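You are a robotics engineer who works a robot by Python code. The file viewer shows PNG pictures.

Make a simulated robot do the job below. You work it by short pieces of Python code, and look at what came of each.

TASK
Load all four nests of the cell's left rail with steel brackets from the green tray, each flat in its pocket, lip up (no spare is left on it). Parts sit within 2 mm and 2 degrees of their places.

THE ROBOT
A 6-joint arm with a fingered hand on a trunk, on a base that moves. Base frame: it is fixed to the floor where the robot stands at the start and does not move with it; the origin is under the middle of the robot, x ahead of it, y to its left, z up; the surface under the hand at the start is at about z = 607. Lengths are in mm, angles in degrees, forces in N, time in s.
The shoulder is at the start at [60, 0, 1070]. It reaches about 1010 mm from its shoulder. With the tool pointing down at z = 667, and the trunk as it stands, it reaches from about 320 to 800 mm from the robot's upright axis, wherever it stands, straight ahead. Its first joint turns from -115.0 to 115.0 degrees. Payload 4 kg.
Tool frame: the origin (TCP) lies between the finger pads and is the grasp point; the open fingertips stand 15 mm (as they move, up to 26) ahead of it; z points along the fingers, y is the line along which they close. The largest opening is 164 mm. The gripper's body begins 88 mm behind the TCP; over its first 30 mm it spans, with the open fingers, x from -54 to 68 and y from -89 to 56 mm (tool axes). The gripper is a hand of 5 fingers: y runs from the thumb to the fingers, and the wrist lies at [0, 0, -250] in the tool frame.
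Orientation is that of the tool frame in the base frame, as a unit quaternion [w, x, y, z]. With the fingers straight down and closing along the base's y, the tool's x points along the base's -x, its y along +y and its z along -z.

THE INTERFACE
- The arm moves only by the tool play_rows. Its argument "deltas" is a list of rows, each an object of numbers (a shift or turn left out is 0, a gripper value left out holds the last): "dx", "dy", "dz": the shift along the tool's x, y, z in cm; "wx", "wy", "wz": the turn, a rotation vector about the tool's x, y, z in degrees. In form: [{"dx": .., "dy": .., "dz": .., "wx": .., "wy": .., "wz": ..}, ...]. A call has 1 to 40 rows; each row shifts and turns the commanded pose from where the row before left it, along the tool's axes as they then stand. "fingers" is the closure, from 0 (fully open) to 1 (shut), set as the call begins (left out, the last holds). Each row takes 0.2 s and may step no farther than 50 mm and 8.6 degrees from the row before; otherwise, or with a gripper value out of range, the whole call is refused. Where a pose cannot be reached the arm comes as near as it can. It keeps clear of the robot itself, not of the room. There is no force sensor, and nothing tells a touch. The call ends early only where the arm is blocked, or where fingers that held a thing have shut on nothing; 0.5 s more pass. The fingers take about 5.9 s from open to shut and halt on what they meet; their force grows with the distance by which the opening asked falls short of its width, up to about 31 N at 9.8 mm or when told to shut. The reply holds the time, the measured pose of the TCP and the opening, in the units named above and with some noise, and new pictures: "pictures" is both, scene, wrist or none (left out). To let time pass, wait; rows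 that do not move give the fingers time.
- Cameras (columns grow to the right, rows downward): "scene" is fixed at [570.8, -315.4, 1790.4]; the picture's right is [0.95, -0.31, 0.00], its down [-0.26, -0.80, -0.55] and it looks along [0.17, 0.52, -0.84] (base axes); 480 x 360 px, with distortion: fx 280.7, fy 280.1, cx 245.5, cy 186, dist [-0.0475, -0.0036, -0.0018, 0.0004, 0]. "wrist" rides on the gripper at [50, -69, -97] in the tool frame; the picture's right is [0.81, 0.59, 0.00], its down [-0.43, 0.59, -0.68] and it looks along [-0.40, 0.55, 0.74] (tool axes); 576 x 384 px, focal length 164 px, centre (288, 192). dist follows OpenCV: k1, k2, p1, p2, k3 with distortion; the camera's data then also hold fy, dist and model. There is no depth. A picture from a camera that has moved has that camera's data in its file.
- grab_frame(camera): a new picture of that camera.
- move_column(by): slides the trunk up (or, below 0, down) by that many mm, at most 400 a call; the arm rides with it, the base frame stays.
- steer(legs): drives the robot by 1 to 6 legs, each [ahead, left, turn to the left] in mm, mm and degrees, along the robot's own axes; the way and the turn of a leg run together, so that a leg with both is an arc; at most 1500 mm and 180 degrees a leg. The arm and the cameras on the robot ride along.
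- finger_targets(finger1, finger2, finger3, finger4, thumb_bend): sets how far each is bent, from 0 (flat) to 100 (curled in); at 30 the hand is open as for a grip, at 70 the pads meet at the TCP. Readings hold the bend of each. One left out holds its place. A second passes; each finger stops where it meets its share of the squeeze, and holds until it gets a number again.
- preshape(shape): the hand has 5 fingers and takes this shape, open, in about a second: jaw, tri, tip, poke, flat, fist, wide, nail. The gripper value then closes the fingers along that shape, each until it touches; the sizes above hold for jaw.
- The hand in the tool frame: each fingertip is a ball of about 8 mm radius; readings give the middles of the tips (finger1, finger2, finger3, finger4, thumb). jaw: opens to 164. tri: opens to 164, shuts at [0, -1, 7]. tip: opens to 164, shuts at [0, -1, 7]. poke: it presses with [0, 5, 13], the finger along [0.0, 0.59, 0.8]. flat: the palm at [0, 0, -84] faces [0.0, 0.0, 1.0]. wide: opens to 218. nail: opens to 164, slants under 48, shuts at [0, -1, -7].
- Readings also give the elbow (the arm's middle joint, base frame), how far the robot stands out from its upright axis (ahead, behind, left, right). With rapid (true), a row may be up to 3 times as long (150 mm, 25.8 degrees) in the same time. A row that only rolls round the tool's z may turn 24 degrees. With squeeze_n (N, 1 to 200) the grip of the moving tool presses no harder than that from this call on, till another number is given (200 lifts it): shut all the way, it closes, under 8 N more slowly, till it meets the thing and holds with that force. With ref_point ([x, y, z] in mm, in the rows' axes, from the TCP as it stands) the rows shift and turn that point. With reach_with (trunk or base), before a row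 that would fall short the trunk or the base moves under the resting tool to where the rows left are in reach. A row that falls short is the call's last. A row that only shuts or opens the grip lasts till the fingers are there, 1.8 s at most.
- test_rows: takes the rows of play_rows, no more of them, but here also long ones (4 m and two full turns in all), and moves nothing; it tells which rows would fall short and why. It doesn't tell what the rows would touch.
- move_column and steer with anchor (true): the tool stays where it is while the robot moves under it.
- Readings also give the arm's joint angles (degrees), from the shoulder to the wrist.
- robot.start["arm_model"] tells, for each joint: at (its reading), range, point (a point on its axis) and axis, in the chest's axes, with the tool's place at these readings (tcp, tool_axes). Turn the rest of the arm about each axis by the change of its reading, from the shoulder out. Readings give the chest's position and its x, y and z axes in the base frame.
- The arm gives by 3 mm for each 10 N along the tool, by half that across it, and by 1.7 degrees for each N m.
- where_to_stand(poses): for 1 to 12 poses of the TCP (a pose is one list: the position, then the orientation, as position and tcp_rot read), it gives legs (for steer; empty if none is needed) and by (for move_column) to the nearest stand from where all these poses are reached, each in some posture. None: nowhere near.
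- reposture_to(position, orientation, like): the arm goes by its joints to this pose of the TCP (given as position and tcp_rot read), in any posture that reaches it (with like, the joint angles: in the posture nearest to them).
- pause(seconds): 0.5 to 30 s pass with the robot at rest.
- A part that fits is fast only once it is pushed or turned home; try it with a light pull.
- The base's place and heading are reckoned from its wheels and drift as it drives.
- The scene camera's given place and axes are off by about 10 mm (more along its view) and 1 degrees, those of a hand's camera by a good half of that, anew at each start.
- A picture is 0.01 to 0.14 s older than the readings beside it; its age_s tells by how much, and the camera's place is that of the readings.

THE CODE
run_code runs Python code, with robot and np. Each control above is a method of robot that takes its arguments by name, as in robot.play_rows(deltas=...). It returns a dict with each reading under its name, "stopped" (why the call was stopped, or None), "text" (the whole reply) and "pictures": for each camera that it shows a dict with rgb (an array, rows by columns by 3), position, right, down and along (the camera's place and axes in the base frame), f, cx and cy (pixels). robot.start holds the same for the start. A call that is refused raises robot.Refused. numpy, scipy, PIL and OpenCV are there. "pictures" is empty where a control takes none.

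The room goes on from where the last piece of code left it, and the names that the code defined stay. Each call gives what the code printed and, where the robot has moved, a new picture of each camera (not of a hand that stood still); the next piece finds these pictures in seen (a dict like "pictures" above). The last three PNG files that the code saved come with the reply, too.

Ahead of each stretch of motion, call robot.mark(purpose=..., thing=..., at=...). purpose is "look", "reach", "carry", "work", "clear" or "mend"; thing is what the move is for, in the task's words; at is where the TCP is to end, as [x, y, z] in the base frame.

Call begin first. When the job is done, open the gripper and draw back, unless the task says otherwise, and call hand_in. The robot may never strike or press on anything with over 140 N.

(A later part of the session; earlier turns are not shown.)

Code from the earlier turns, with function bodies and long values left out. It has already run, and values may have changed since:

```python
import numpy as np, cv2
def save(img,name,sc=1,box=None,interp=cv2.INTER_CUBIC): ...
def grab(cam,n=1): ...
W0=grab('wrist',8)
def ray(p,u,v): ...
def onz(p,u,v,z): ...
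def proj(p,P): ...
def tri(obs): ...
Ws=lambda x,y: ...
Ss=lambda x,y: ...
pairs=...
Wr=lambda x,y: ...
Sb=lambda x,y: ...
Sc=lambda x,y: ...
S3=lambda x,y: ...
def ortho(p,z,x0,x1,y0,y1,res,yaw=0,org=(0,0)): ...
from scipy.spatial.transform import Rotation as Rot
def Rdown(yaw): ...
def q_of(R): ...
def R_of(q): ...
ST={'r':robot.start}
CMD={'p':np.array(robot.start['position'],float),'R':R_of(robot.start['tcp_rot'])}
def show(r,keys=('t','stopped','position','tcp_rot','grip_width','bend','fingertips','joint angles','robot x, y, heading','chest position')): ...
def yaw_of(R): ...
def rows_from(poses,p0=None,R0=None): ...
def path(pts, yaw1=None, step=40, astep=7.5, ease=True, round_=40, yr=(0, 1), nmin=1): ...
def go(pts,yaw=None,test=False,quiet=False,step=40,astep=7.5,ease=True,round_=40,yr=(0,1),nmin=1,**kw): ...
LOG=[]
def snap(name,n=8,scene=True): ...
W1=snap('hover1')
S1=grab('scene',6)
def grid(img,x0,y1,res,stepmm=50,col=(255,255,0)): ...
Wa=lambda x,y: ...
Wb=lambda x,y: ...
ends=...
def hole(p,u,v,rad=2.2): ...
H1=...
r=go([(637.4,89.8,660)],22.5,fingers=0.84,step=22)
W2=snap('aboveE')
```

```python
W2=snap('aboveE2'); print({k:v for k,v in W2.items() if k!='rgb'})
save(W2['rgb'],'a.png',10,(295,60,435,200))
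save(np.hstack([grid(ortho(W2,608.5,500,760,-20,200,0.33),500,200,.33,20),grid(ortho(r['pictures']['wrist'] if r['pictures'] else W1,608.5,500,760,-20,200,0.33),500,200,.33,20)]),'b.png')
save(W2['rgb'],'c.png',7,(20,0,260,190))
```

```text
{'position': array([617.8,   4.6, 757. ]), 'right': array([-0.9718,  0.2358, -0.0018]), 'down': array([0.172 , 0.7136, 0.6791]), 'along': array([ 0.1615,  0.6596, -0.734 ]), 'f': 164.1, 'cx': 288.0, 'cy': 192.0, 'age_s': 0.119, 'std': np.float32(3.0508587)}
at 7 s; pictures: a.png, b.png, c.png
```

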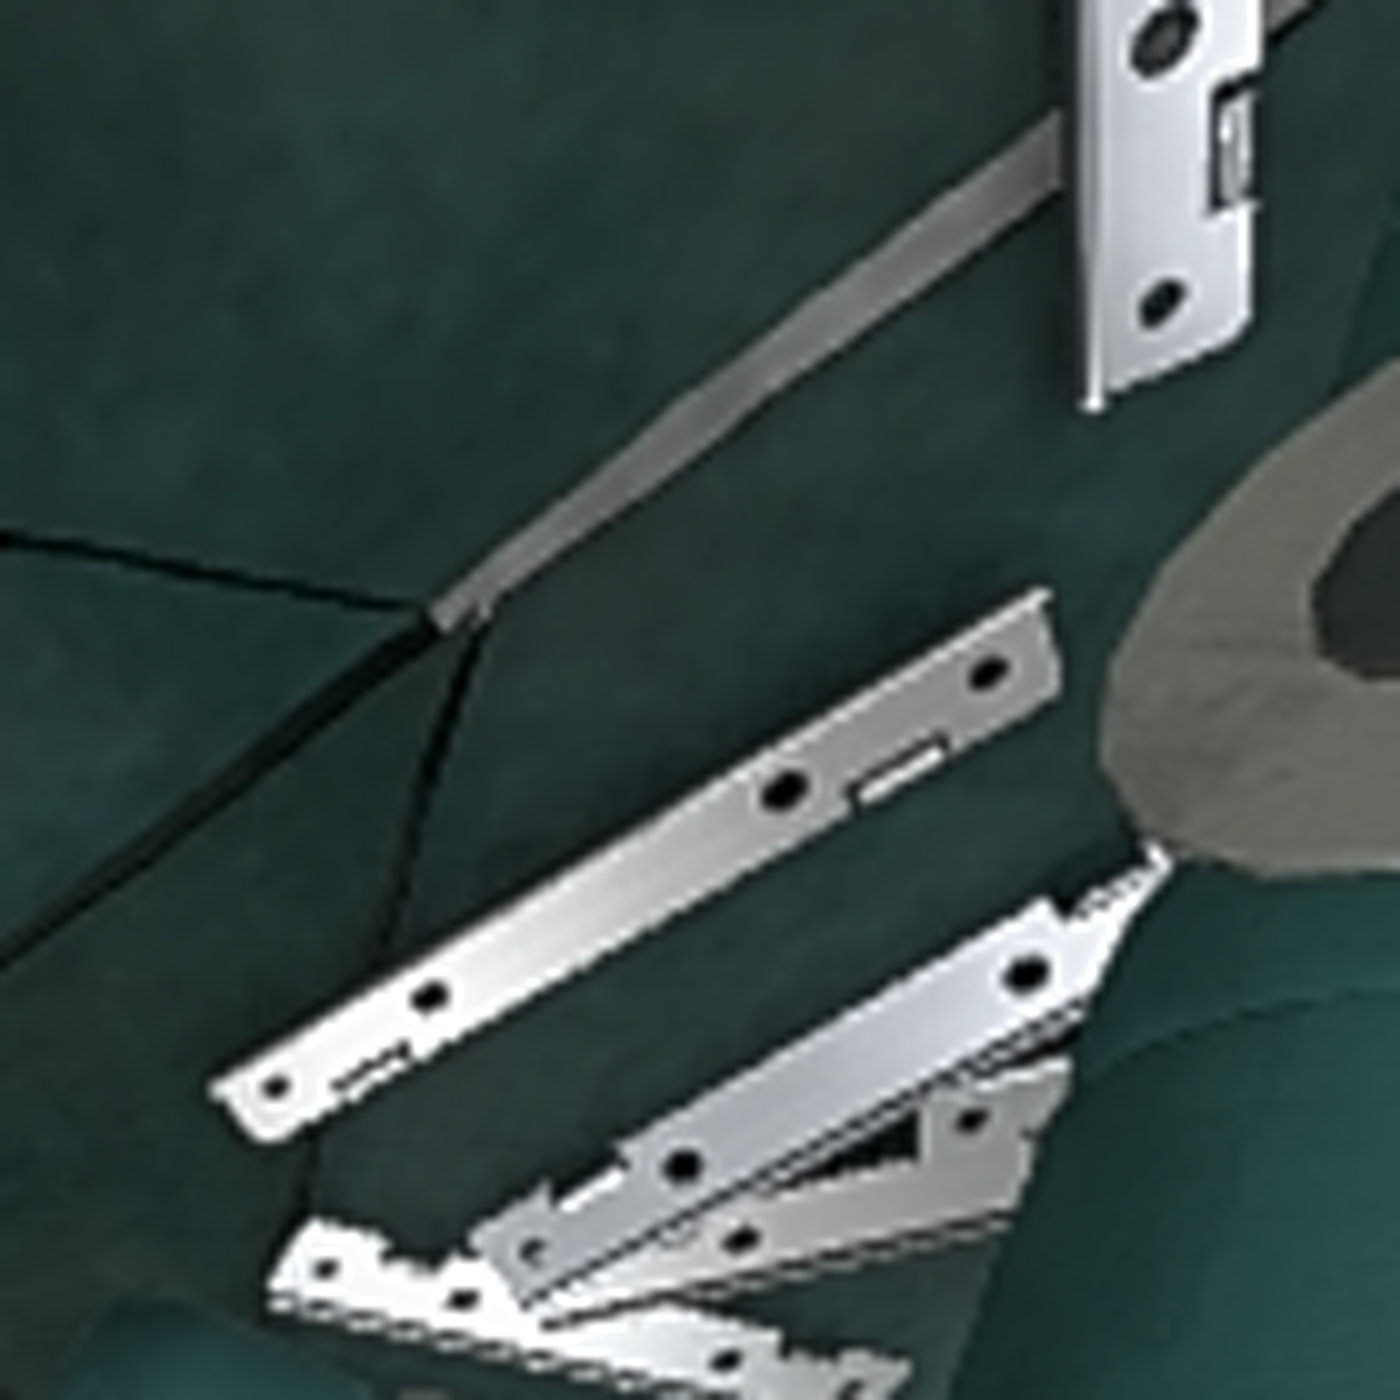

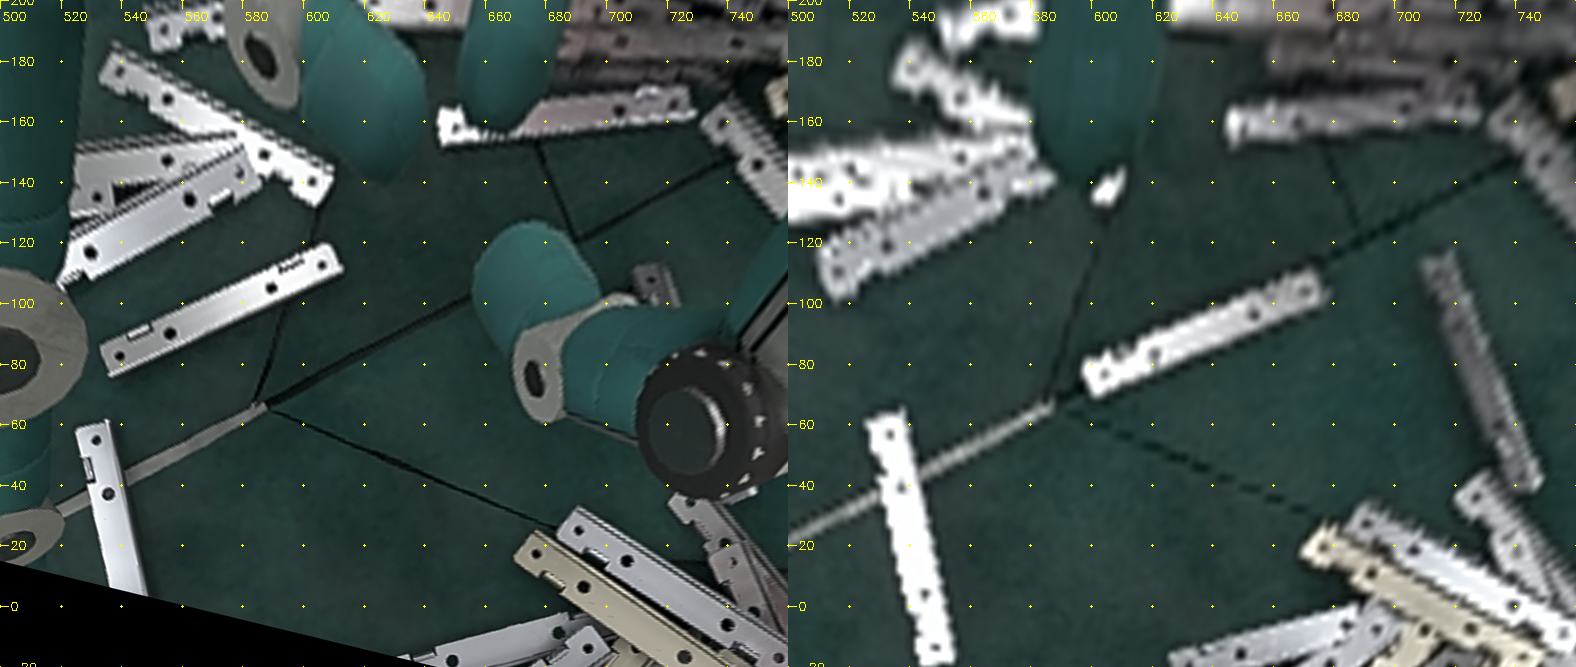

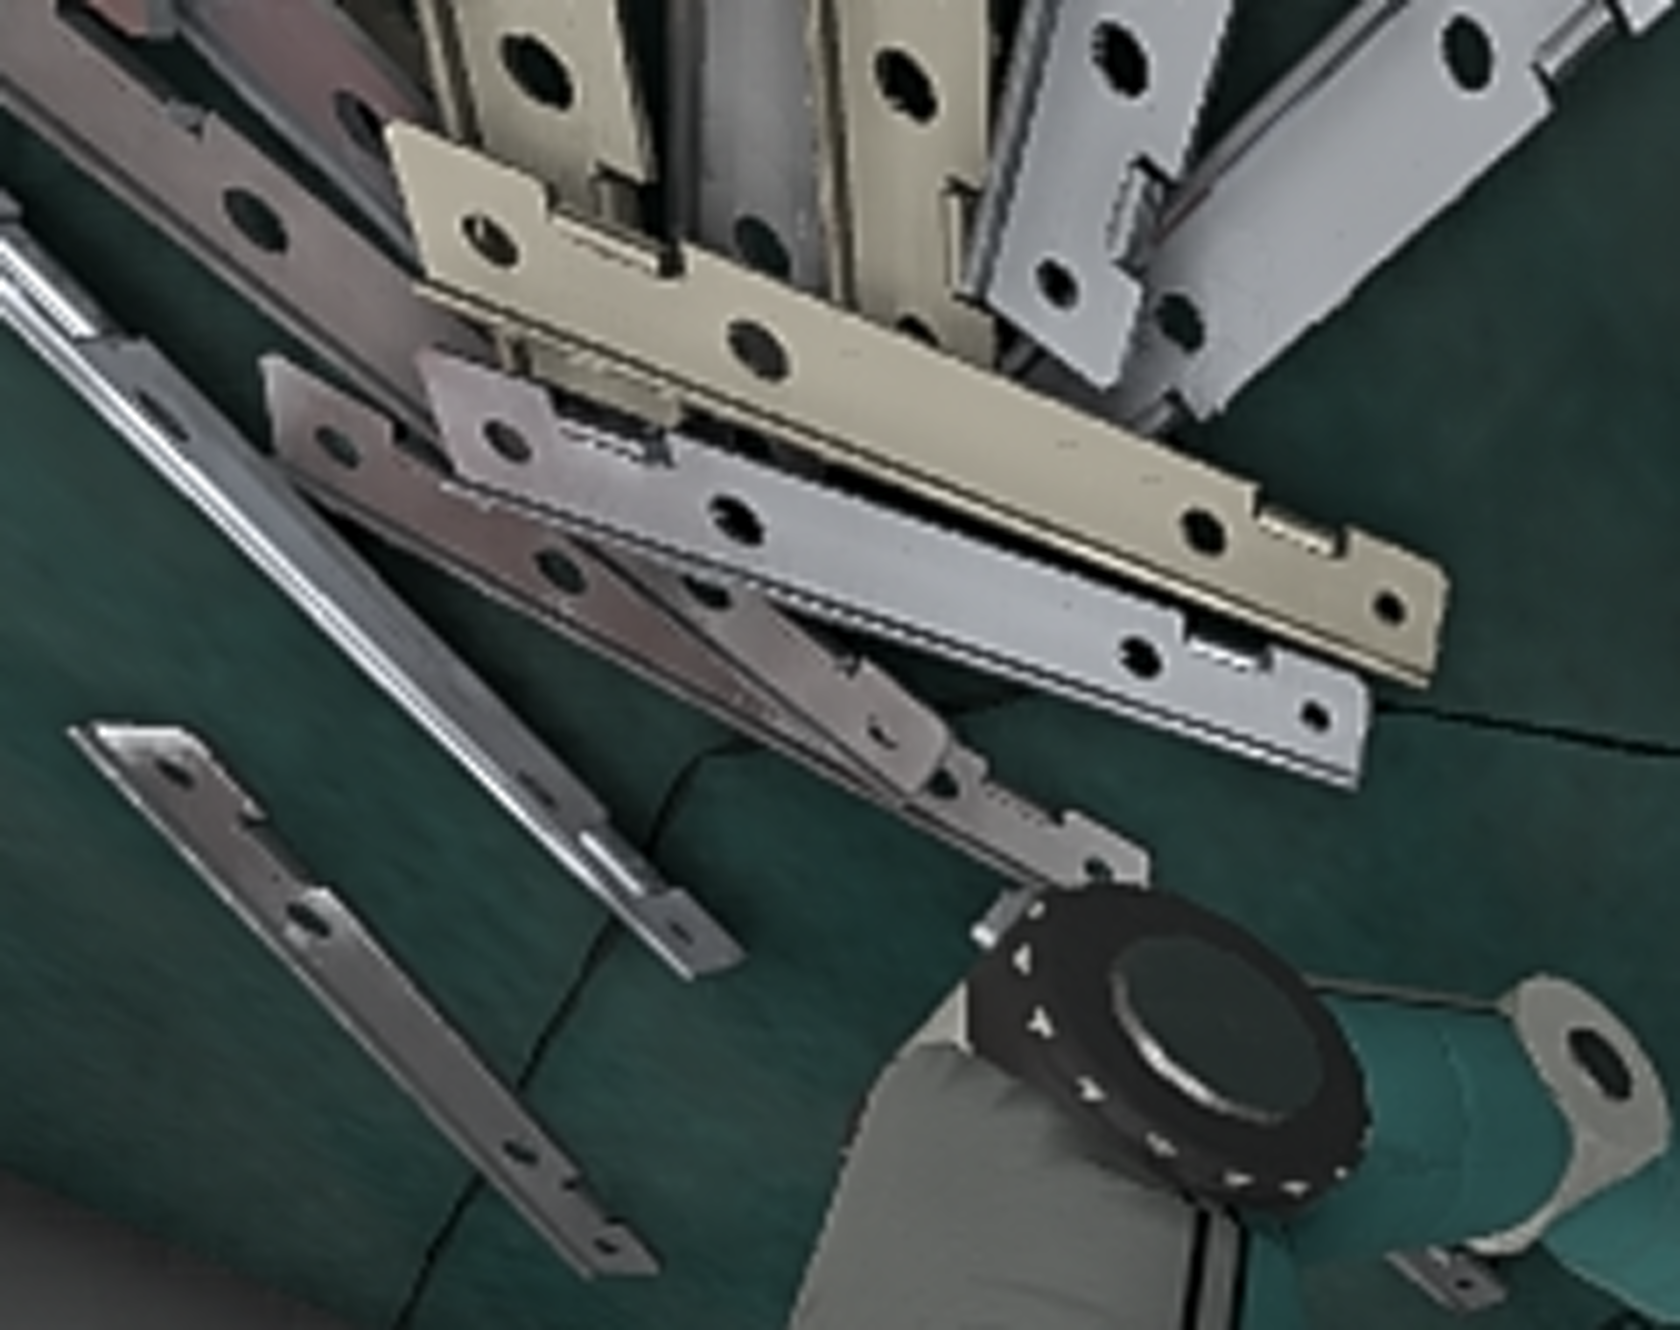

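```python
def camM(p): 
    M=np.stack([p['right'],p['down'],p['along']],1); u,_,vt=np.linalg.svd(M); return u@vt
for e in LOG:
    R=R_of(e['r']['tcp_rot']); print(e['name'],R.inv().apply(e['w']['position']-np.array(e['r']['position'])).round(2),(R.inv()*Rot.from_matrix(camM(e['w']))).as_rotvec(degrees=True).round(2))
TC=np.mean([R_of(e['r']['tcp_rot']).inv().apply(e['w']['position']-np.array(e['r']['position'])) for e in LOG],0)
RC=Rot.concatenate([R_of(e['r']['tcp_rot']).inv()*Rot.from_matrix(camM(e['w'])) for e in LOG]).mean()
print(TC,RC.as_matrix().T.round(3))
def toolpose(p):
    R=Rot.from_matrix(camM(p))*RC.inv(); return p['position']-R.apply(TC),R
def overlay_tips(p,pc,tips,name,box=(230,140,370,250),sc=10):
    t,R=toolpose(p); img=cv2.resize(p['rgb'][box[1]:box[3],box[0]:box[2]],None,fx=sc,fy=sc,interpolation=cv2.INTER_CUBIC)
    img=np.clip(img*1.6,0,255).astype(np.uint8)
    for q in tips:
        P=t+R.apply(q); d=P-pc['position']; L=np.linalg.norm(d); d/=L; a=np.cross(d,[0,0,1.]); a/=np.linalg.norm(a); b=np.cross(d,a)
        pts=[P]+[P+8*(np.cos(th)*a+np.sin(th)*b) for th in np.linspace(0,6.28,40)]
        for u,v in proj(pc,pts): cv2.circle(img,(int((u-box[0]+.5)*sc),int((v-box[1]+.5)*sc)),1,(255,0,0),-1)
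    save(img,name)
overlay_tips(W2,W2,ST['r']['fingertips'],'a.png')
overlay_tips(W1,W1,LOG[1]['r']['fingertips'],'b.png',(180,80,400,250),6)
```

```text
start [ 50.2  -70.8  -97.66] [-41.27 -13.42  34.27]
hover1 [ 50.17 -70.72 -96.4 ] [-41.12 -13.47  34.26]
aboveE [ 48.72 -71.14 -97.07] [-41.27 -13.46  34.42]
aboveE2 [ 48.72 -71.14 -97.07] [-41.27 -13.46  34.42]
[ 49.45429099 -70.94688913 -97.04880816] [[ 0.808  0.589  0.001]
 [-0.432  0.594 -0.678]
 [-0.399  0.548  0.735]]
at 7 s; pictures: a.png, b.png
```

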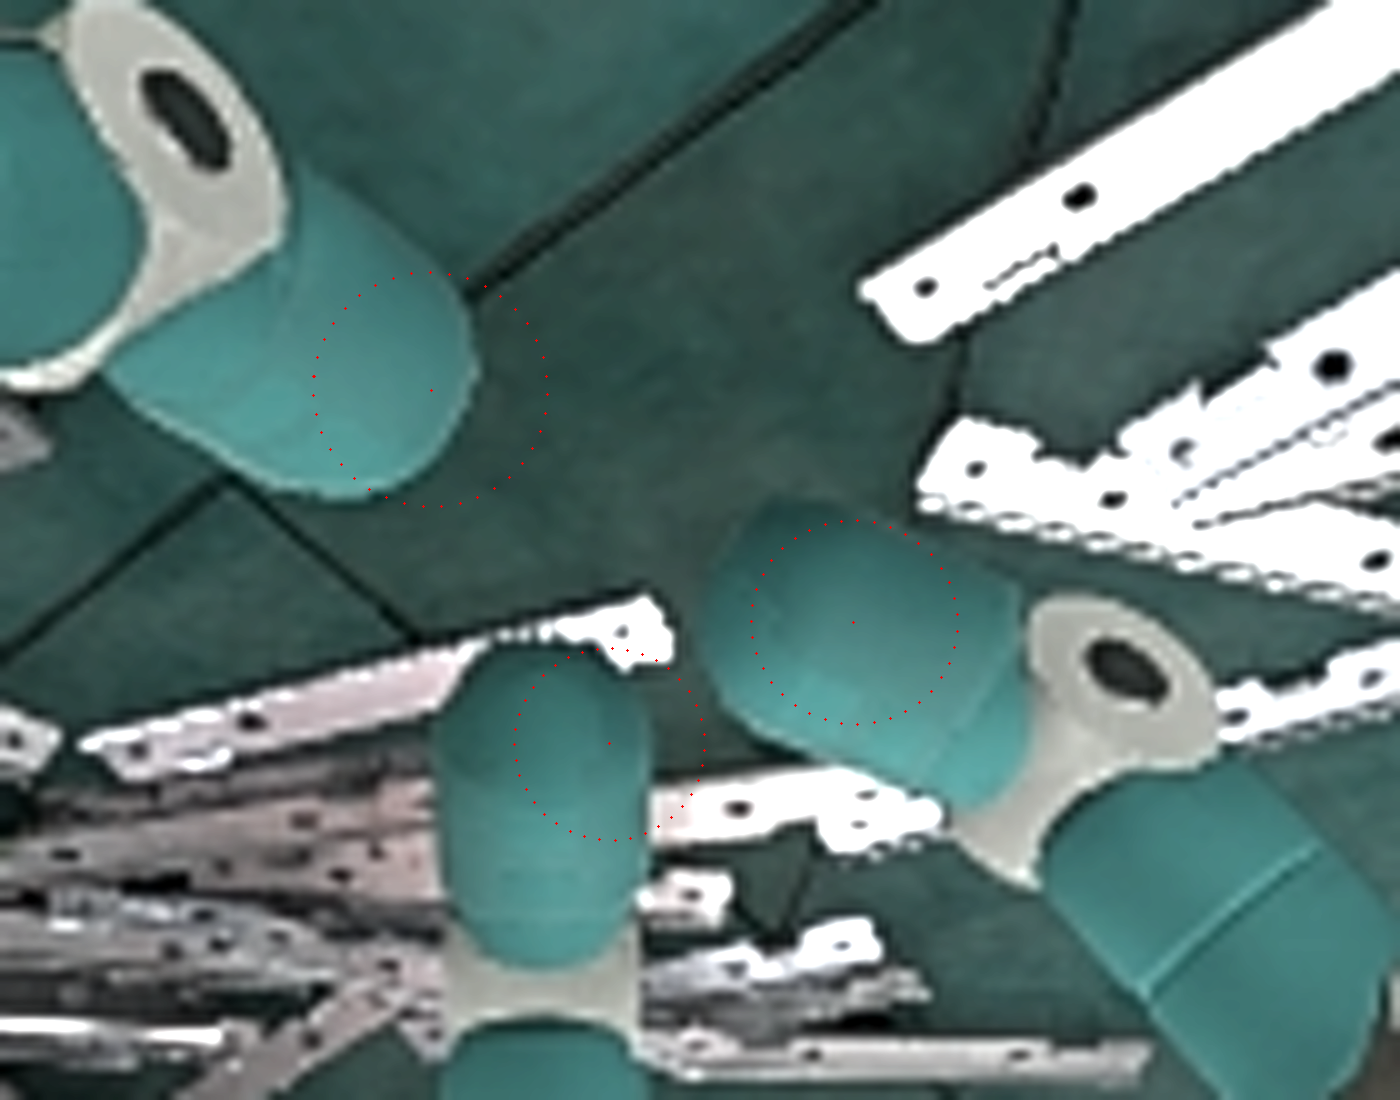

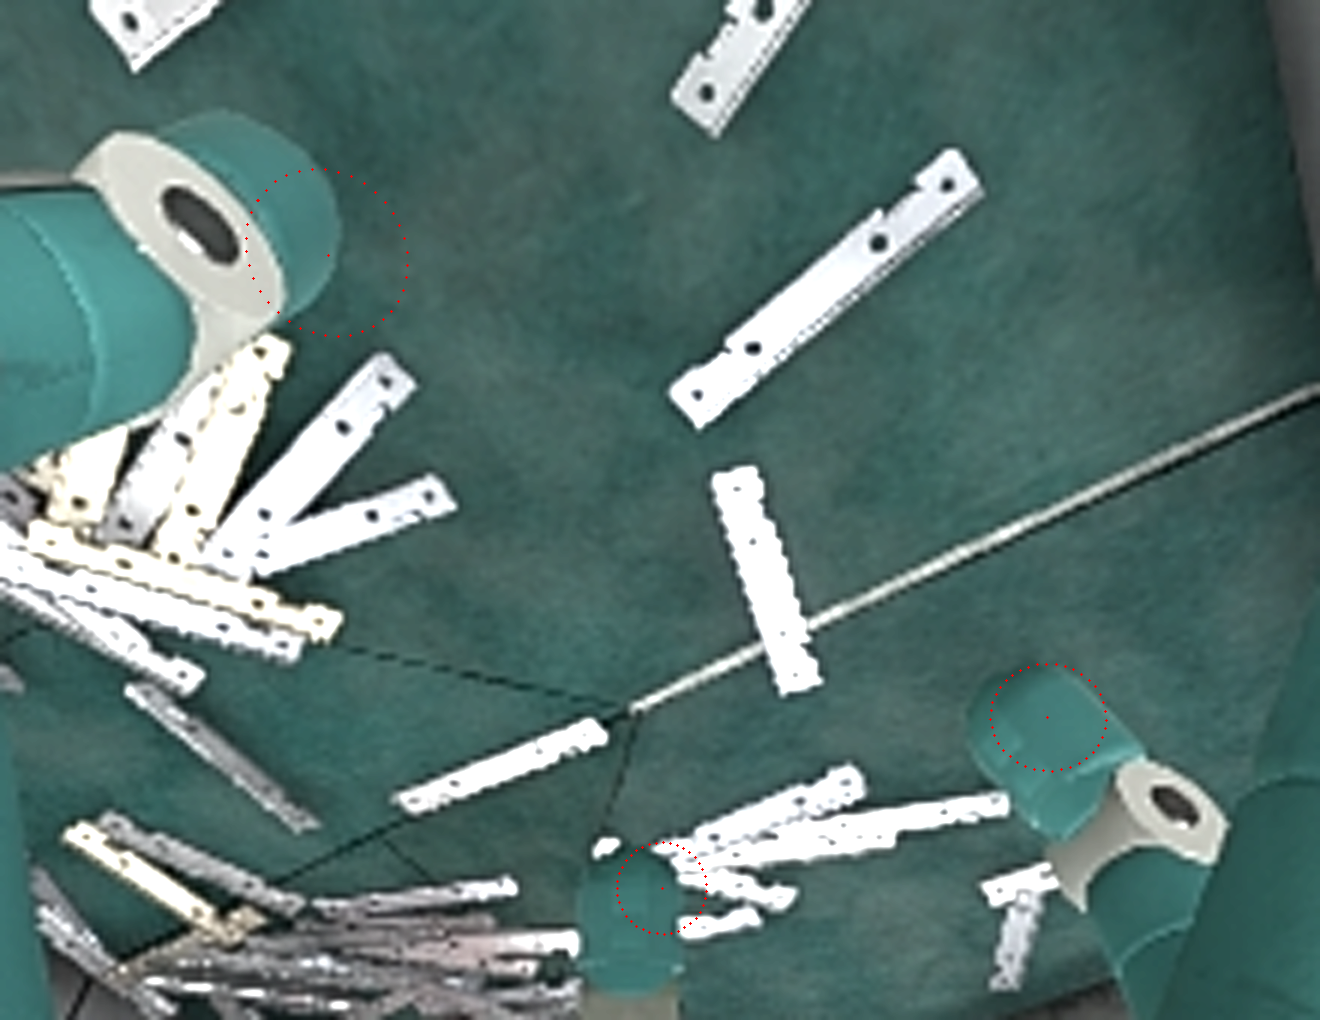

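```python
from scipy.optimize import least_squares
V={'W0':W0,'W1':W1,'W2':W2}
OBS=[]  # view,id,u,v,sigma
Wo=lambda x,y:(180+(x+.5)/6-.5,80+(y+.5)/6-.5)
Wc=lambda x,y:(20+(x+.5)/7-.5,(y+.5)/7-.5)
Wd=lambda x,y:(295+(x+.5)/10-.5,60+(y+.5)/10-.5)
def o2(p,x,y,dx=0): return tuple(proj(p,[500+(x-dx)*.33,200-y*.33,608.5])[0])
M=[('y1',Wo(325,622),Wc(1388,607),3.5),('y2',Wo(258,603),Wc(1203,530),4.5),('y3',Wo(122,563),Wc(758,350),6),('y4',Wo(52,542),Wc(490,238),5.5),
('g1',Wo(283,645),Wc(1315,715),3),('g2',Wo(222,626),Wc(1140,655),4),('g3',Wo(92,589),Wc(738,520),5),
('h1',Wo(227,554),Wc(1057,287),4.5),('h2',Wo(264,514),Wc(1120,60),6),('h3',Wo(192,510),Wc(905,85),6),('h4',Wo(78,502),Wc(537,72),7),
('D3',H1['D'][2],Wd(1165,40),4.5),('D4',H1['D'][3],Wd(1162,303),3.2),
('n1',o2(W1,983,192,788),Wd(683,1165),2.6),('n2',o2(W1,887,246,788),Wd(1027,973),3),('m1',o2(W1,961,158,788),Wd(742,1240),2.2),('k1',o2(W1,961,97,788),Wd(726,1360),2)]
for k,a,b,rad in M:
    OBS.append(('W1',k,*hole(W1,*a,rad=1.5),.3)); OBS.append(('W2',k,*hole(W2,*b,rad=rad),.2))
OBS+= [('W0','rim3',*Ws(58,802),.7),('W1','rim3',*S3(60,402),.7),('W0','seamw',*Ws(815,345),.7),('W1','seamw',*S3(1205,433),.7)]
for k,b in ends.items(): OBS+=[('W0','e'+k,*Ws(*pairs[k][0]),.5),('W1','e'+k,*b,.5)]
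ZP={'D3':608.2,'D4':608.2,'seamw':607,**{'e'+k:608.5 for k in ends}}
TIPOBS=[]
for tips,cs,box,sc in [(LOG[2]['r']['fingertips'],{4:(345,362),1:(820,618),2:(543,748)},(230,140),10),(LOG[1]['r']['fingertips'],{4:(237,220),1:(1033,730),2:(632,895)},(180,80),6)]:
    for i,c in cs.items(): TIPOBS.append((np.array(tips[i]),box[0]+(c[0]+.5)/sc-.5,box[1]+(c[1]+.5)/sc-.5,i))
CAL={'dt':np.zeros(3),'dr':np.zeros(3),'f':164.1}
def fix(p,cal=None,dp=np.zeros(6)):
    cal=cal or CAL; t,R=toolpose(p); t=t+dp[:3]; R=Rot.from_rotvec(dp[3:],degrees=True)*R
    Mx=(R*Rot.from_rotvec(cal['dr'],degrees=True)*RC).as_matrix(); q=dict(p)
    q.update(position=t+R.apply(TC+cal['dt']),right=Mx[:,0],down=Mx[:,1],along=Mx[:,2],f=cal['f']); return q
def toolcam(p=None,cal=None):
    cal=cal or CAL; Mx=(Rot.from_rotvec(cal['dr'],degrees=True)*RC).as_matrix()
    return dict(rgb=None if p is None else p['rgb'],position=TC+cal['dt'],right=Mx[:,0],down=Mx[:,1],along=Mx[:,2],f=cal['f'],cx=287.5,cy=191.5)
for p in V.values(): p['cx'],p['cy']=287.5,191.5
def BA(usetips=True,zsig=2.,verbose=True):
    ids=sorted({o[1] for o in OBS}); vs=sorted({o[0] for o in OBS})
    X0=np.array([tri([(fix(V[o[0]]),o[2],o[3]) for o in OBS if o[1]==k])[0] for k in ids])
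    byv={v:[o for o in OBS if o[0]==v] for v in vs}
    arr={v:(np.array([ids.index(o[1]) for o in byv[v]]),np.array([o[2:4] for o in byv[v]]),np.array([o[4] for o in byv[v]])) for v in vs}
    def un(x): return dict(dt=x[:3],dr=x[3:6],f=164.1+x[6]),x[7:12],x[12:12+6*len(vs)].reshape(-1,6),x[12+6*len(vs):].reshape(-1,3)
    def res(x):
        cal,ex,dp,X=un(x); R=[]
        for i,v in enumerate(vs):
            ii,uv,sg=arr[v]; R.append(((proj(fix(V[v],cal,dp[i]),X[ii])-uv)/sg[:,None]).ravel())
        R+= [x[:3]/5,x[3:6]/.6,[x[6]/.3],(dp[:,:3]/.4).ravel(),(dp[:,3:]/.06).ravel(),[ex[0]/zsig],ex[1:]/2.5]
        R.append([(X[ids.index(k),2]-z-ex[0])/.7 for k,z in ZP.items() if k in ids])
        if usetips:
            for q,u,v,i in TIPOBS:
                rad=np.r_[q[:2]/np.linalg.norm(q[:2]),0]; e=ex[1:3] if i==4 else ex[3:5]
                R.append((proj(toolcam(cal=cal),q+rad*e[0]+[0,0,e[1]])[0]-(u,v))/((2,2) if i==4 else (.5,1.2) if i==2 else (1.2,1.2)))
        return np.concatenate(R)
    x0=np.r_[np.zeros(12+6*len(vs)),X0.ravel()]
    s=least_squares(res,x0,loss='soft_l1',f_scale=2); cal,ex,dp,X=un(s.x)
    sd=np.sqrt(np.diag(np.linalg.inv(s.jac.T@s.jac)))
    if verbose:
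        print('dt',cal['dt'].round(2),'dr',cal['dr'].round(2),'f',round(cal['f'],2),'ex',ex.round(2),'sd',sd[:8].round(2),'rms',np.sqrt(np.mean(s.fun**2)).round(2),'max',abs(s.fun).max().round(1))
        print({v:dp[i].round(2).tolist() for i,v in enumerate(vs)})
    return cal,dict(zip(ids,X)),dict(zip(vs,dp))
BA(False); cal,PX,DP=BA(True); print({k:v.round(1).tolist() for k,v in PX.items()})
```

```text
dt [0.67 1.96 3.24] dr [ 0.23 -0.19  0.19] f 164.11 ex [ 0.49  0.   -0.    0.   -0.  ] sd [3.65 2.78 2.1  0.23 0.2  0.32 0.29 1.9 ] rms 0.22 max 1.0
{'W0': [0.02, 0.0, -0.0, 0.0, -0.0, -0.0], 'W1': [-0.01, -0.05, -0.02, -0.01, -0.0, -0.0], 'W2': [-0.02, 0.05, 0.0, 0.01, 0.0, 0.0]}
dt [2.64 5.93 2.83] dr [ 0.37 -0.11  0.14] f 163.98 ex [ 0.39  1.73 -0.32  1.67  0.24] sd [1.03 1.33 1.66 0.13 0.14 0.23 0.29 1.58] rms 0.32 max 1.6
{'W0': [-0.09, -0.05, -0.0, -0.01, 0.02, -0.0], 'W1': [0.19, 0.13, 0.19, 0.01, -0.01, -0.0], 'W2': [-0.09, -0.07, -0.2, 0.01, 0.0, 0.0]}
{'D3': [533.1, 40.4, 608.6], 'D4': [529.3, 57.8, 608.5], 'eA1': [494.3, -162.0, 608.9], 'eA2': [549.1, -101.7, 608.9], 'eB1': [586.7, -159.9, 608.9], 'eB2': [662.3, -127.8, 608.9], 'eC1': [491.2, -85.7, 609.0], 'eC2': [556.7, -36.2, 608.9], 'eD1': [545.2, -17.7, 608.8], 'eD2': [527.6, 63.5, 608.9], 'eE1': [594.0, 74.9, 609.0], 'eE2': [669.6, 106.9, 608.9], 'g1': [684.9, 28.4, 609.1], 'g2': [699.2, 18.4, 611.2], 'g3': [728.9, -1.9, 614.2], 'h1': [685.6, -9.3, 613.6], 'h2': [671.3, -19.8, 612.7], 'h3': [690.0, -23.0, 612.2], 'h4': [717.0, -30.1, 615.4], 'k1': [553.1, 165.6, 610.5], 'm1': [552.3, 147.9, 608.5], 'n1': [560.2, 133.6, 610.7], 'n2': [528.9, 116.6, 610.8], 'rim3': [882.3, -108.9, 645.0], 'seamw': [397.0, -24.8, 607.4], 'y1': [671.2, 20.8, 608.9], 'y2': [684.9, 10.1, 612.3], 'y3': [713.0, -11.3, 617.7],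 'y4': [726.8, -22.0, 620.5]}
at 7 s; pictures: none, as the robot has not moved
```

```python
CAL.update(cal)
_snap=snap
def snap(name,n=8,scene=True):
    grab('wrist',2)
    w=_snap(name,n,scene); w['cx'],w['cy']=287.5,191.5; V[name]=w; t,R=toolpose(w)
    print(name,'tool',t.round(2),'yaw',round(yaw_of(R),2),'z axis',R.apply([0,0,1]).round(4)); return w
def brk(p,hs,z):
    P=np.array([onz(p,*q,z) for q in hs]); d=P[-1]-P[0]
    print('centre',P.mean(0).round(2),'len',np.linalg.norm(d).round(2),'ang',np.degrees(np.arctan2(d[1],d[0])).round(2)); return P.mean(0),np.degrees(np.arctan2(d[1],d[0]))
HE=[hole(W2,*Wd(*q),rad=rr) for q,rr in [((987,673),3),((785,790),3.2),((430,996),2.6),((276,1086),2.2)]]
cE,aE=brk(fix(W2),HE,608.5)
def ydir(a): return np.array([-np.sin(np.radians(a)),np.cos(np.radians(a)),0])
def xdir(a): return np.array([np.cos(np.radians(a)),np.sin(np.radians(a)),0])
off=toolpose(W2)[0]-CMD['p']; print('off',off)
g=cE+1.5*ydir(aE)-off; g[2]=620
robot.mark(purpose='reach',thing='steel bracket in the middle of the green tray',at=[float(g[0]),float(g[1]),607])
r=go([g+[0,0,18],g],aE,step=20,round_=20)
W3=snap('W3'); save(W3['rgb'],'a.png',10,(225,130,365,250)); save(W3['rgb'],'b.png',2.5)
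```

```text
centre [569.42  99.81 608.5 ] len 71.6 ang 24.24
off [-0.78646883 -0.64292418  0.07832485]
t 9.2
stopped None
position [568.9, 100.2, 620.8]
tcp_rot [-0.001, -0.208, 0.978, -0.001]
grip_width 26.5
bend [0.0, 70.0, 70.0, 0.0, 57.0]
fingertips [[112.8, -37.3, -10.8], [11.7, 16.7, -7.4], [-11.9, 16.8, -8.1], [-112.8, -36.6, -11.6], [0.0, -21.0, -8.1]]
joint angles [-11.1, 57.6, 0.0, 98.6, -0.1, 23.7, -102.8]
robot x, y, heading [0.5, -2.4, 0.1]
chest position [1.1, 1.4, 1069.2]
rows 7 err [-0.7 -1.6  0.8] yaw 24.01
W3 tool [568.27 100.37 621.4 ] yaw 23.97 z axis [-0.002  -0.0026 -1.    ]
at 9 s; pictures: scene, wrist, a.png, b.png
```

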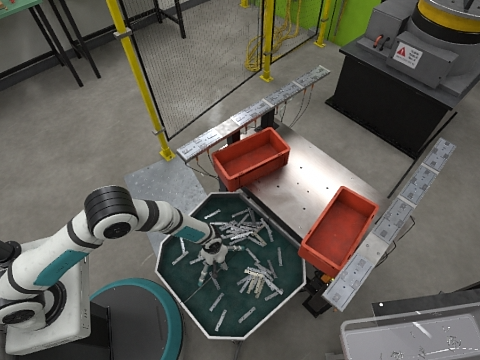

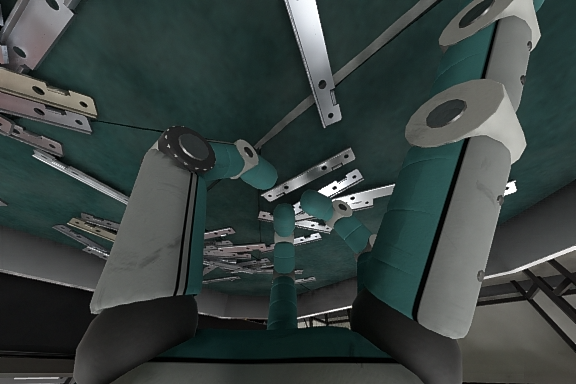

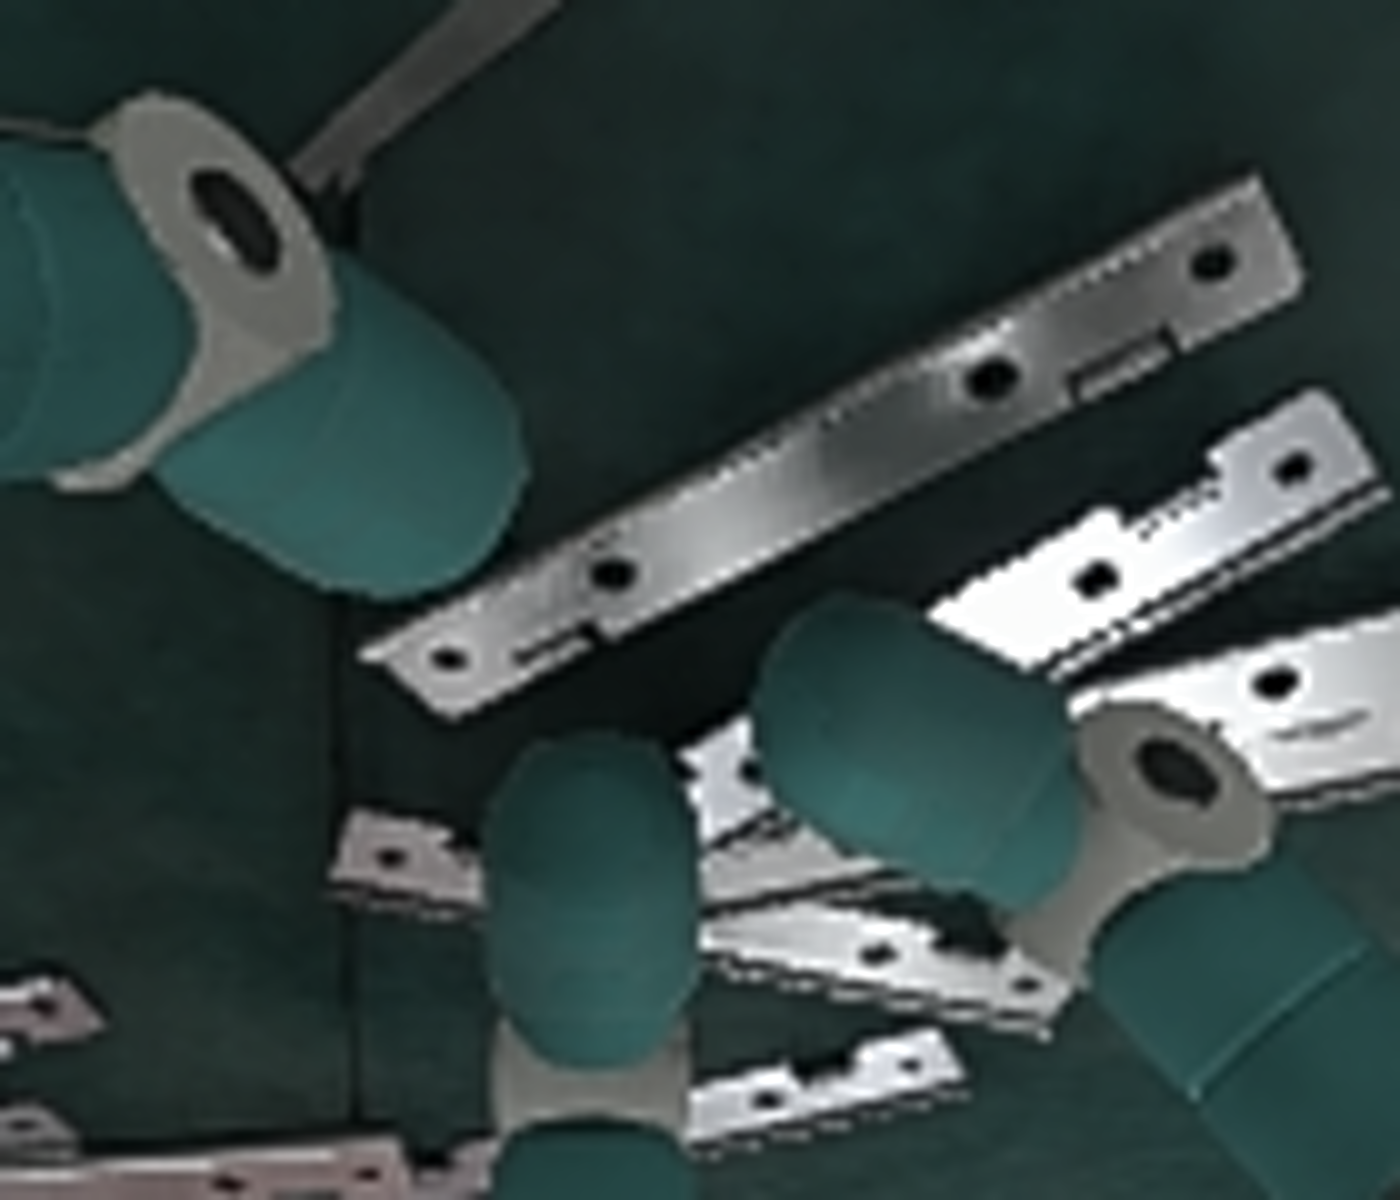

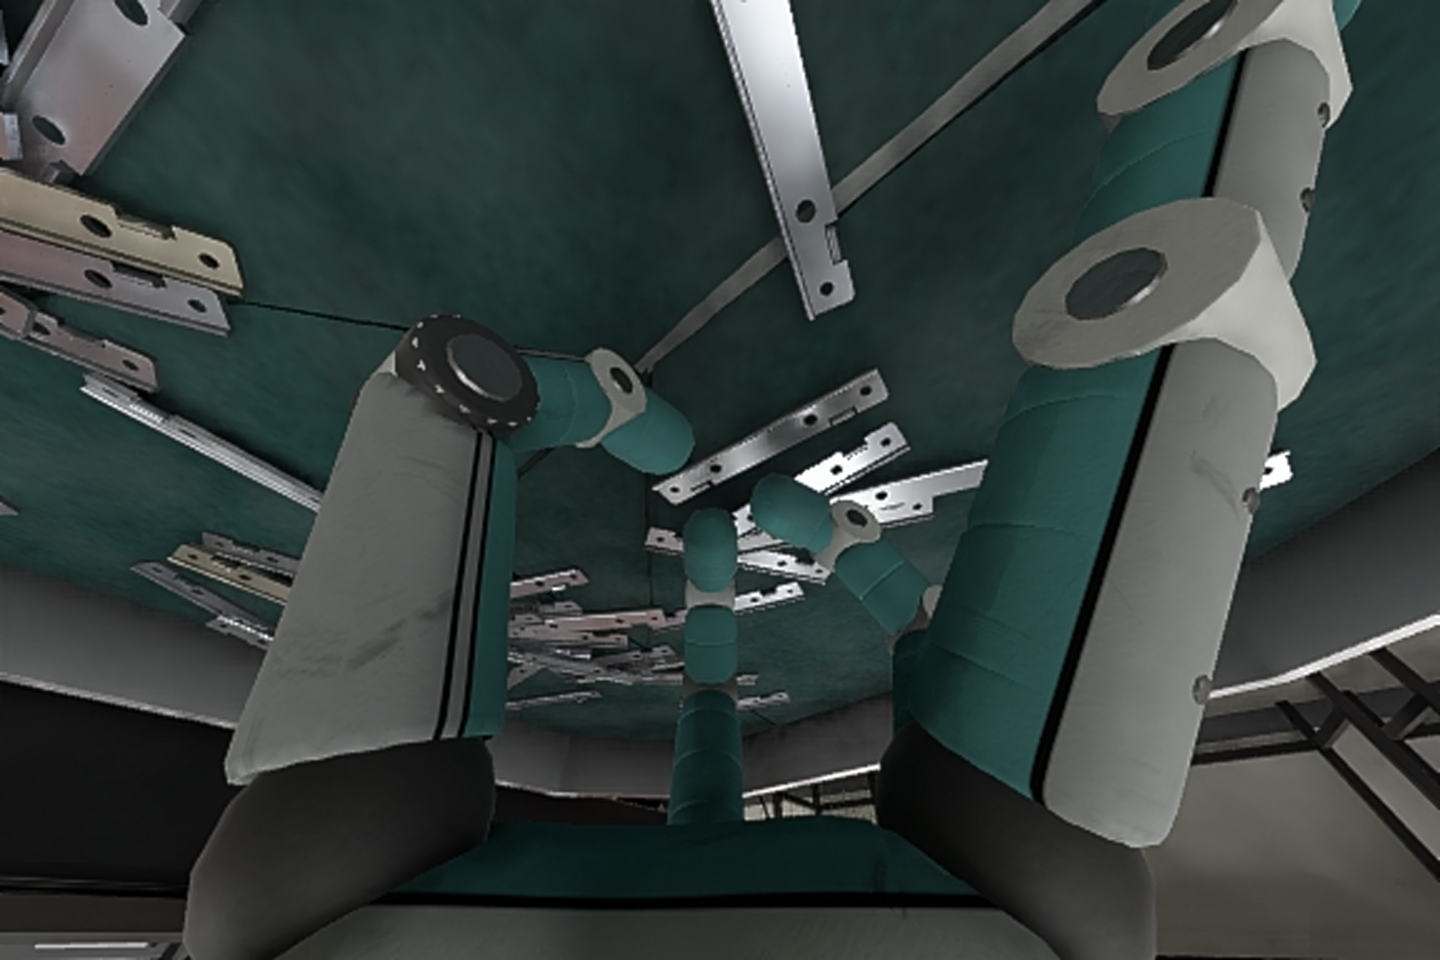

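```python
We=lambda x,y:(225+(x+.5)/10-.5,130+(y+.5)/10-.5)
W25=lambda x,y:((x+.5)/2.5-.5,(y+.5)/2.5-.5)
HE3=[hole(W3,*We(*q),rad=rr) for q,rr in [((1212,263),3),((992,378),3.2),((613,575),2.8),((448,659),2.4)]]
for i in range(4): OBS+=[('W2','E%d'%i,*HE[i],.15),('W3','E%d'%i,*HE3[i],.15)]; ZP['E%d'%i]=608.2
for k,q,rr in [('D3',(806,210),5),('D4',(826,288),4),('y1',(209,260),5.5),('y2',(96,225),7.5),('g1',(198,305),5),('g2',(97,278),6.5),('n2',(836,469),3)]:
    OBS.append(('W3',k,*hole(W3,*W25(*q),rad=rr),.2))
cal,PX,DP=BA(True); CAL.update(cal); print({k:PX[k].round(2).tolist() for k in ('E0','E1','E2','E3','D3','D4')})
cE,aE=brk(fix(W3),HE3,np.mean([PX['E%d'%i][2] for i in range(4)]))
t,R=toolpose(W3); print('in tool',R.inv().apply(cE-t))
```

```text
dt [ 4.35  1.04 -3.76] dr [-1.28  0.43  0.48] f 163.94 ex [-14.29   2.92  -2.07   3.32  -4.73] sd [1.35 1.75 2.8  0.16 0.18 0.3  0.31 3.23] rms 6.54 max 52.8
{'W0': [-0.09, -0.12, 0.31, -0.01, 0.01, -0.02], 'W1': [0.52, 9.11, -5.29, 0.03, 0.01, -0.03], 'W2': [-4.03, -1.04, 1.84, 0.72, 0.17, 0.08], 'W3': [0.53, -0.05, -0.08, -2.06, -0.23, -0.03]}
{'E0': [510.81, 103.95, 589.7], 'E1': [531.77, 112.09, 590.28], 'E2': [573.01, 126.34, 591.82], 'E3': [593.06, 133.96, 592.42], 'D3': [533.35, 35.56, 630.28], 'D4': [530.12, 51.07, 630.84]}
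centre [551.59 121.35 591.05] len 89.28 ang 21.41
in tool [ 6.61886097 26.00010173 30.32166647]
at 9 s; pictures: none, as the robot has not moved
```

```python
CAL.update(dt=np.array([2.64,5.93,2.83]),dr=np.array([.37,-.11,.14]),f=163.98)
for k in ['E0','E1','E2','E3','D3','D4','y1','y2','g1','g2','n2']:
    print(k,[(o[0],onz(fix(V[o[0]]),o[2],o[3],608.5).round(1).tolist()[:2]) for o in OBS if o[1]==k])
save(np.hstack([grid(ortho(fix(W2),608.5,500,760,-20,200,0.33),500,200,.33,20),grid(ortho(fix(W3),608.5,500,760,-20,200,0.33),500,200,.33,20)]),'b.png')
```

```text
E0 [('W2', [536.8, 85.1]), ('W3', [518.8, 89.5])]
E1 [('W2', [553.0, 92.5]), ('W3', [535.4, 96.7])]
E2 [('W2', [585.7, 107.2]), ('W3', [568.8, 109.9])]
E3 [('W2', [602.1, 114.5]), ('W3', [585.5, 116.7])]
D3 [('W1', [533.1, 40.1]), ('W2', [533.0, 40.6]), ('W3', [532.7, 40.6])]
D4 [('W1', [529.2, 57.2]), ('W2', [529.2, 58.0]), ('W3', [528.9, 58.2])]
y1 [('W1', [671.1, 20.9]), ('W2', [671.6, 21.0]), ('W3', [673.3, 20.8])]
y2 [('W1', [686.6, 12.6]), ('W2', [687.0, 10.2]), ('W3', [691.5, 9.7])]
g1 [('W1', [685.1, 28.6]), ('W2', [685.4, 28.6]), ('W3', [687.0, 28.4])]
g2 [('W1', [700.5, 20.1]), ('W2', [701.0, 18.7]), ('W3', [704.3, 18.2])]
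n2 [('W1', [528.5, 118.9]), ('W2', [527.5, 118.5]), ('W3', [528.0, 119.2])]
at 9 s; pictures: b.png
```

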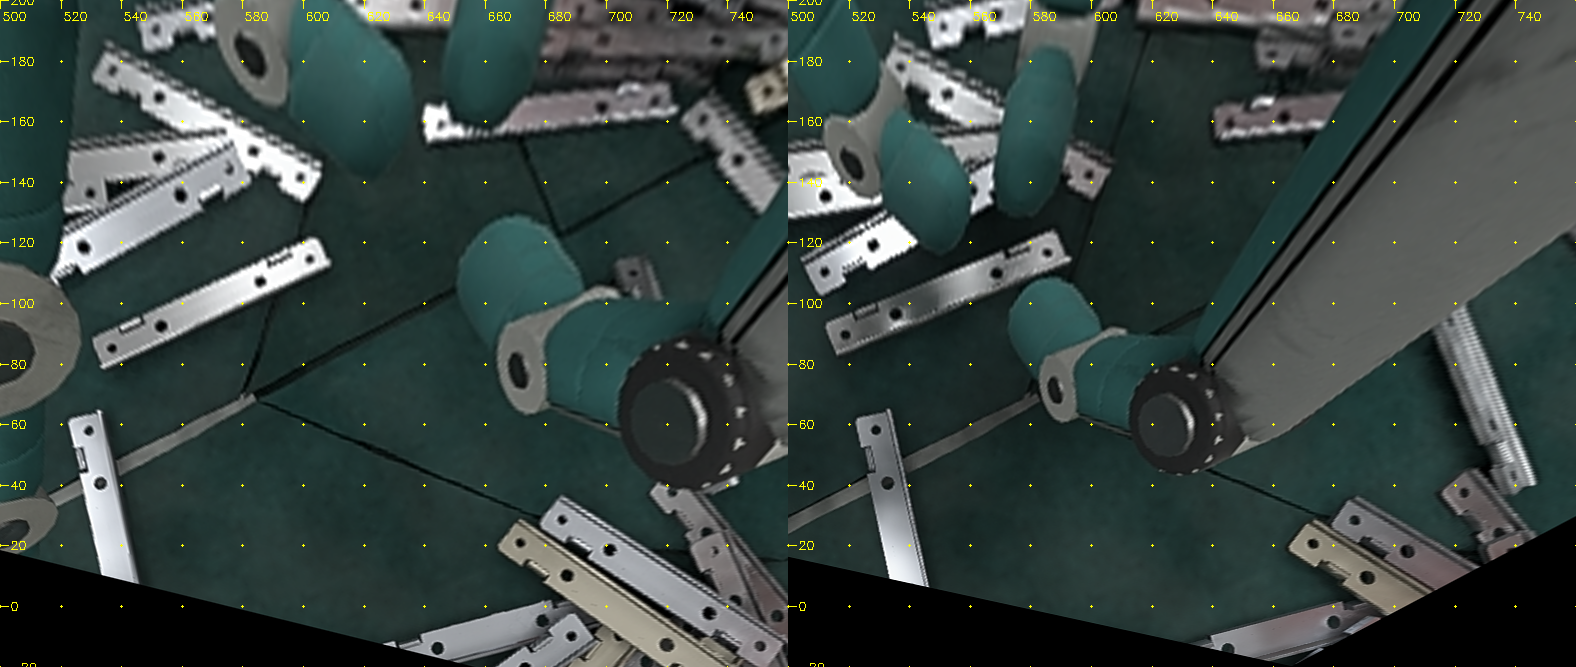

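```python
OBS=[o for o in OBS if o[1] not in('E0','E1','E2','E3')]
cal,PX,DP=BA(True); CAL.update(cal)
cD,aD=brk(fix(W1),H1['D'],PX['D3'][2]); print(PX['D3'],PX['D4'])
d=PX['D4']-PX['D3']; cD2=PX['D3']-18*xdir(aD); print(cD2)
yD=aD-180
g=cD2+1.5*ydir(yD)-2*xdir(aD)-off; g[2]=622
robot.mark(purpose='reach',thing='free steel bracket in the green tray',at=[float(g[0]),float(g[1]),607])
p0=CMD['p'].copy()
pts=[p0+[0,0,28],g+[0,0,26],g]
go(pts,yD,step=20,round_=25,yr=(.12,.9),test=True)
r=go(pts,yD,step=20,astep=8.3,round_=25,yr=(.12,.9))
W4=snap('W4'); save(W4['rgb'],'a.png',10,(225,130,365,250)); save(W4['rgb'],'b.png',2.5)
```

```text
dt [2.39 6.05 3.11] dr [ 0.31 -0.08  0.14] f 163.93 ex [ 0.34  1.59 -0.36  1.55  0.13] sd [1.   1.31 1.63 0.11 0.13 0.2  0.3  1.56] rms 0.34 max 1.7
{'W0': [-0.09, -0.11, -0.0, -0.02, 0.02, -0.0], 'W1': [0.19, 0.27, 0.28, 0.01, -0.03, 0.01], 'W2': [-0.16, -0.11, 0.04, 0.0, 0.01, -0.02], 'W3': [0.05, -0.04, -0.34, 0.01, 0.01, 0.0]}
centre [536.7   22.89 608.52] len 70.83 ang 102.12
[532.97999773  40.74262515 608.51943148] [529.16879784  58.18302959 608.56907835]
[536.76002402  23.14400585 608.51943148]
20 every row is in reach
fingertips at the last pose, as now bent (base frame): [[479.0, 124.0, 634.0], [553.0, 37.0, 631.0], [558.0, 13.0, 631.0], [526.0, -97.0, 634.0], [518.0, 17.0, 631.0]]
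t 13.1
stopped None
position [538.1, 21.4, 622.4]
tcp_rot [0.0, 0.627, 0.779, -0.002]
grip_width 26.5
bend [0.0, 70.0, 70.0, 0.0, 57.0]
fingertips [[112.8, -37.3, -10.8], [11.7, 16.7, -7.4], [-11.9, 16.8, -8.1], [-112.8, -36.6, -11.6], [0.0, -21.0, -8.1]]
joint angles [-2.5, 54.5, 0.0, 106.7, -0.3, 18.9, -9.6]
robot x, y, heading [0.5, -2.4, 0.1]
chest position [1.0, 1.0, 1069.2]
rows 18 err [-1.3 -0.7  0.4] yaw -77.66
W4 tool [538.62  22.24 621.41] yaw -77.58 z axis [-3.2e-03 -3.0e-04 -1.0e+00]
at 13 s; pictures: scene, wrist, a.png, b.png
```

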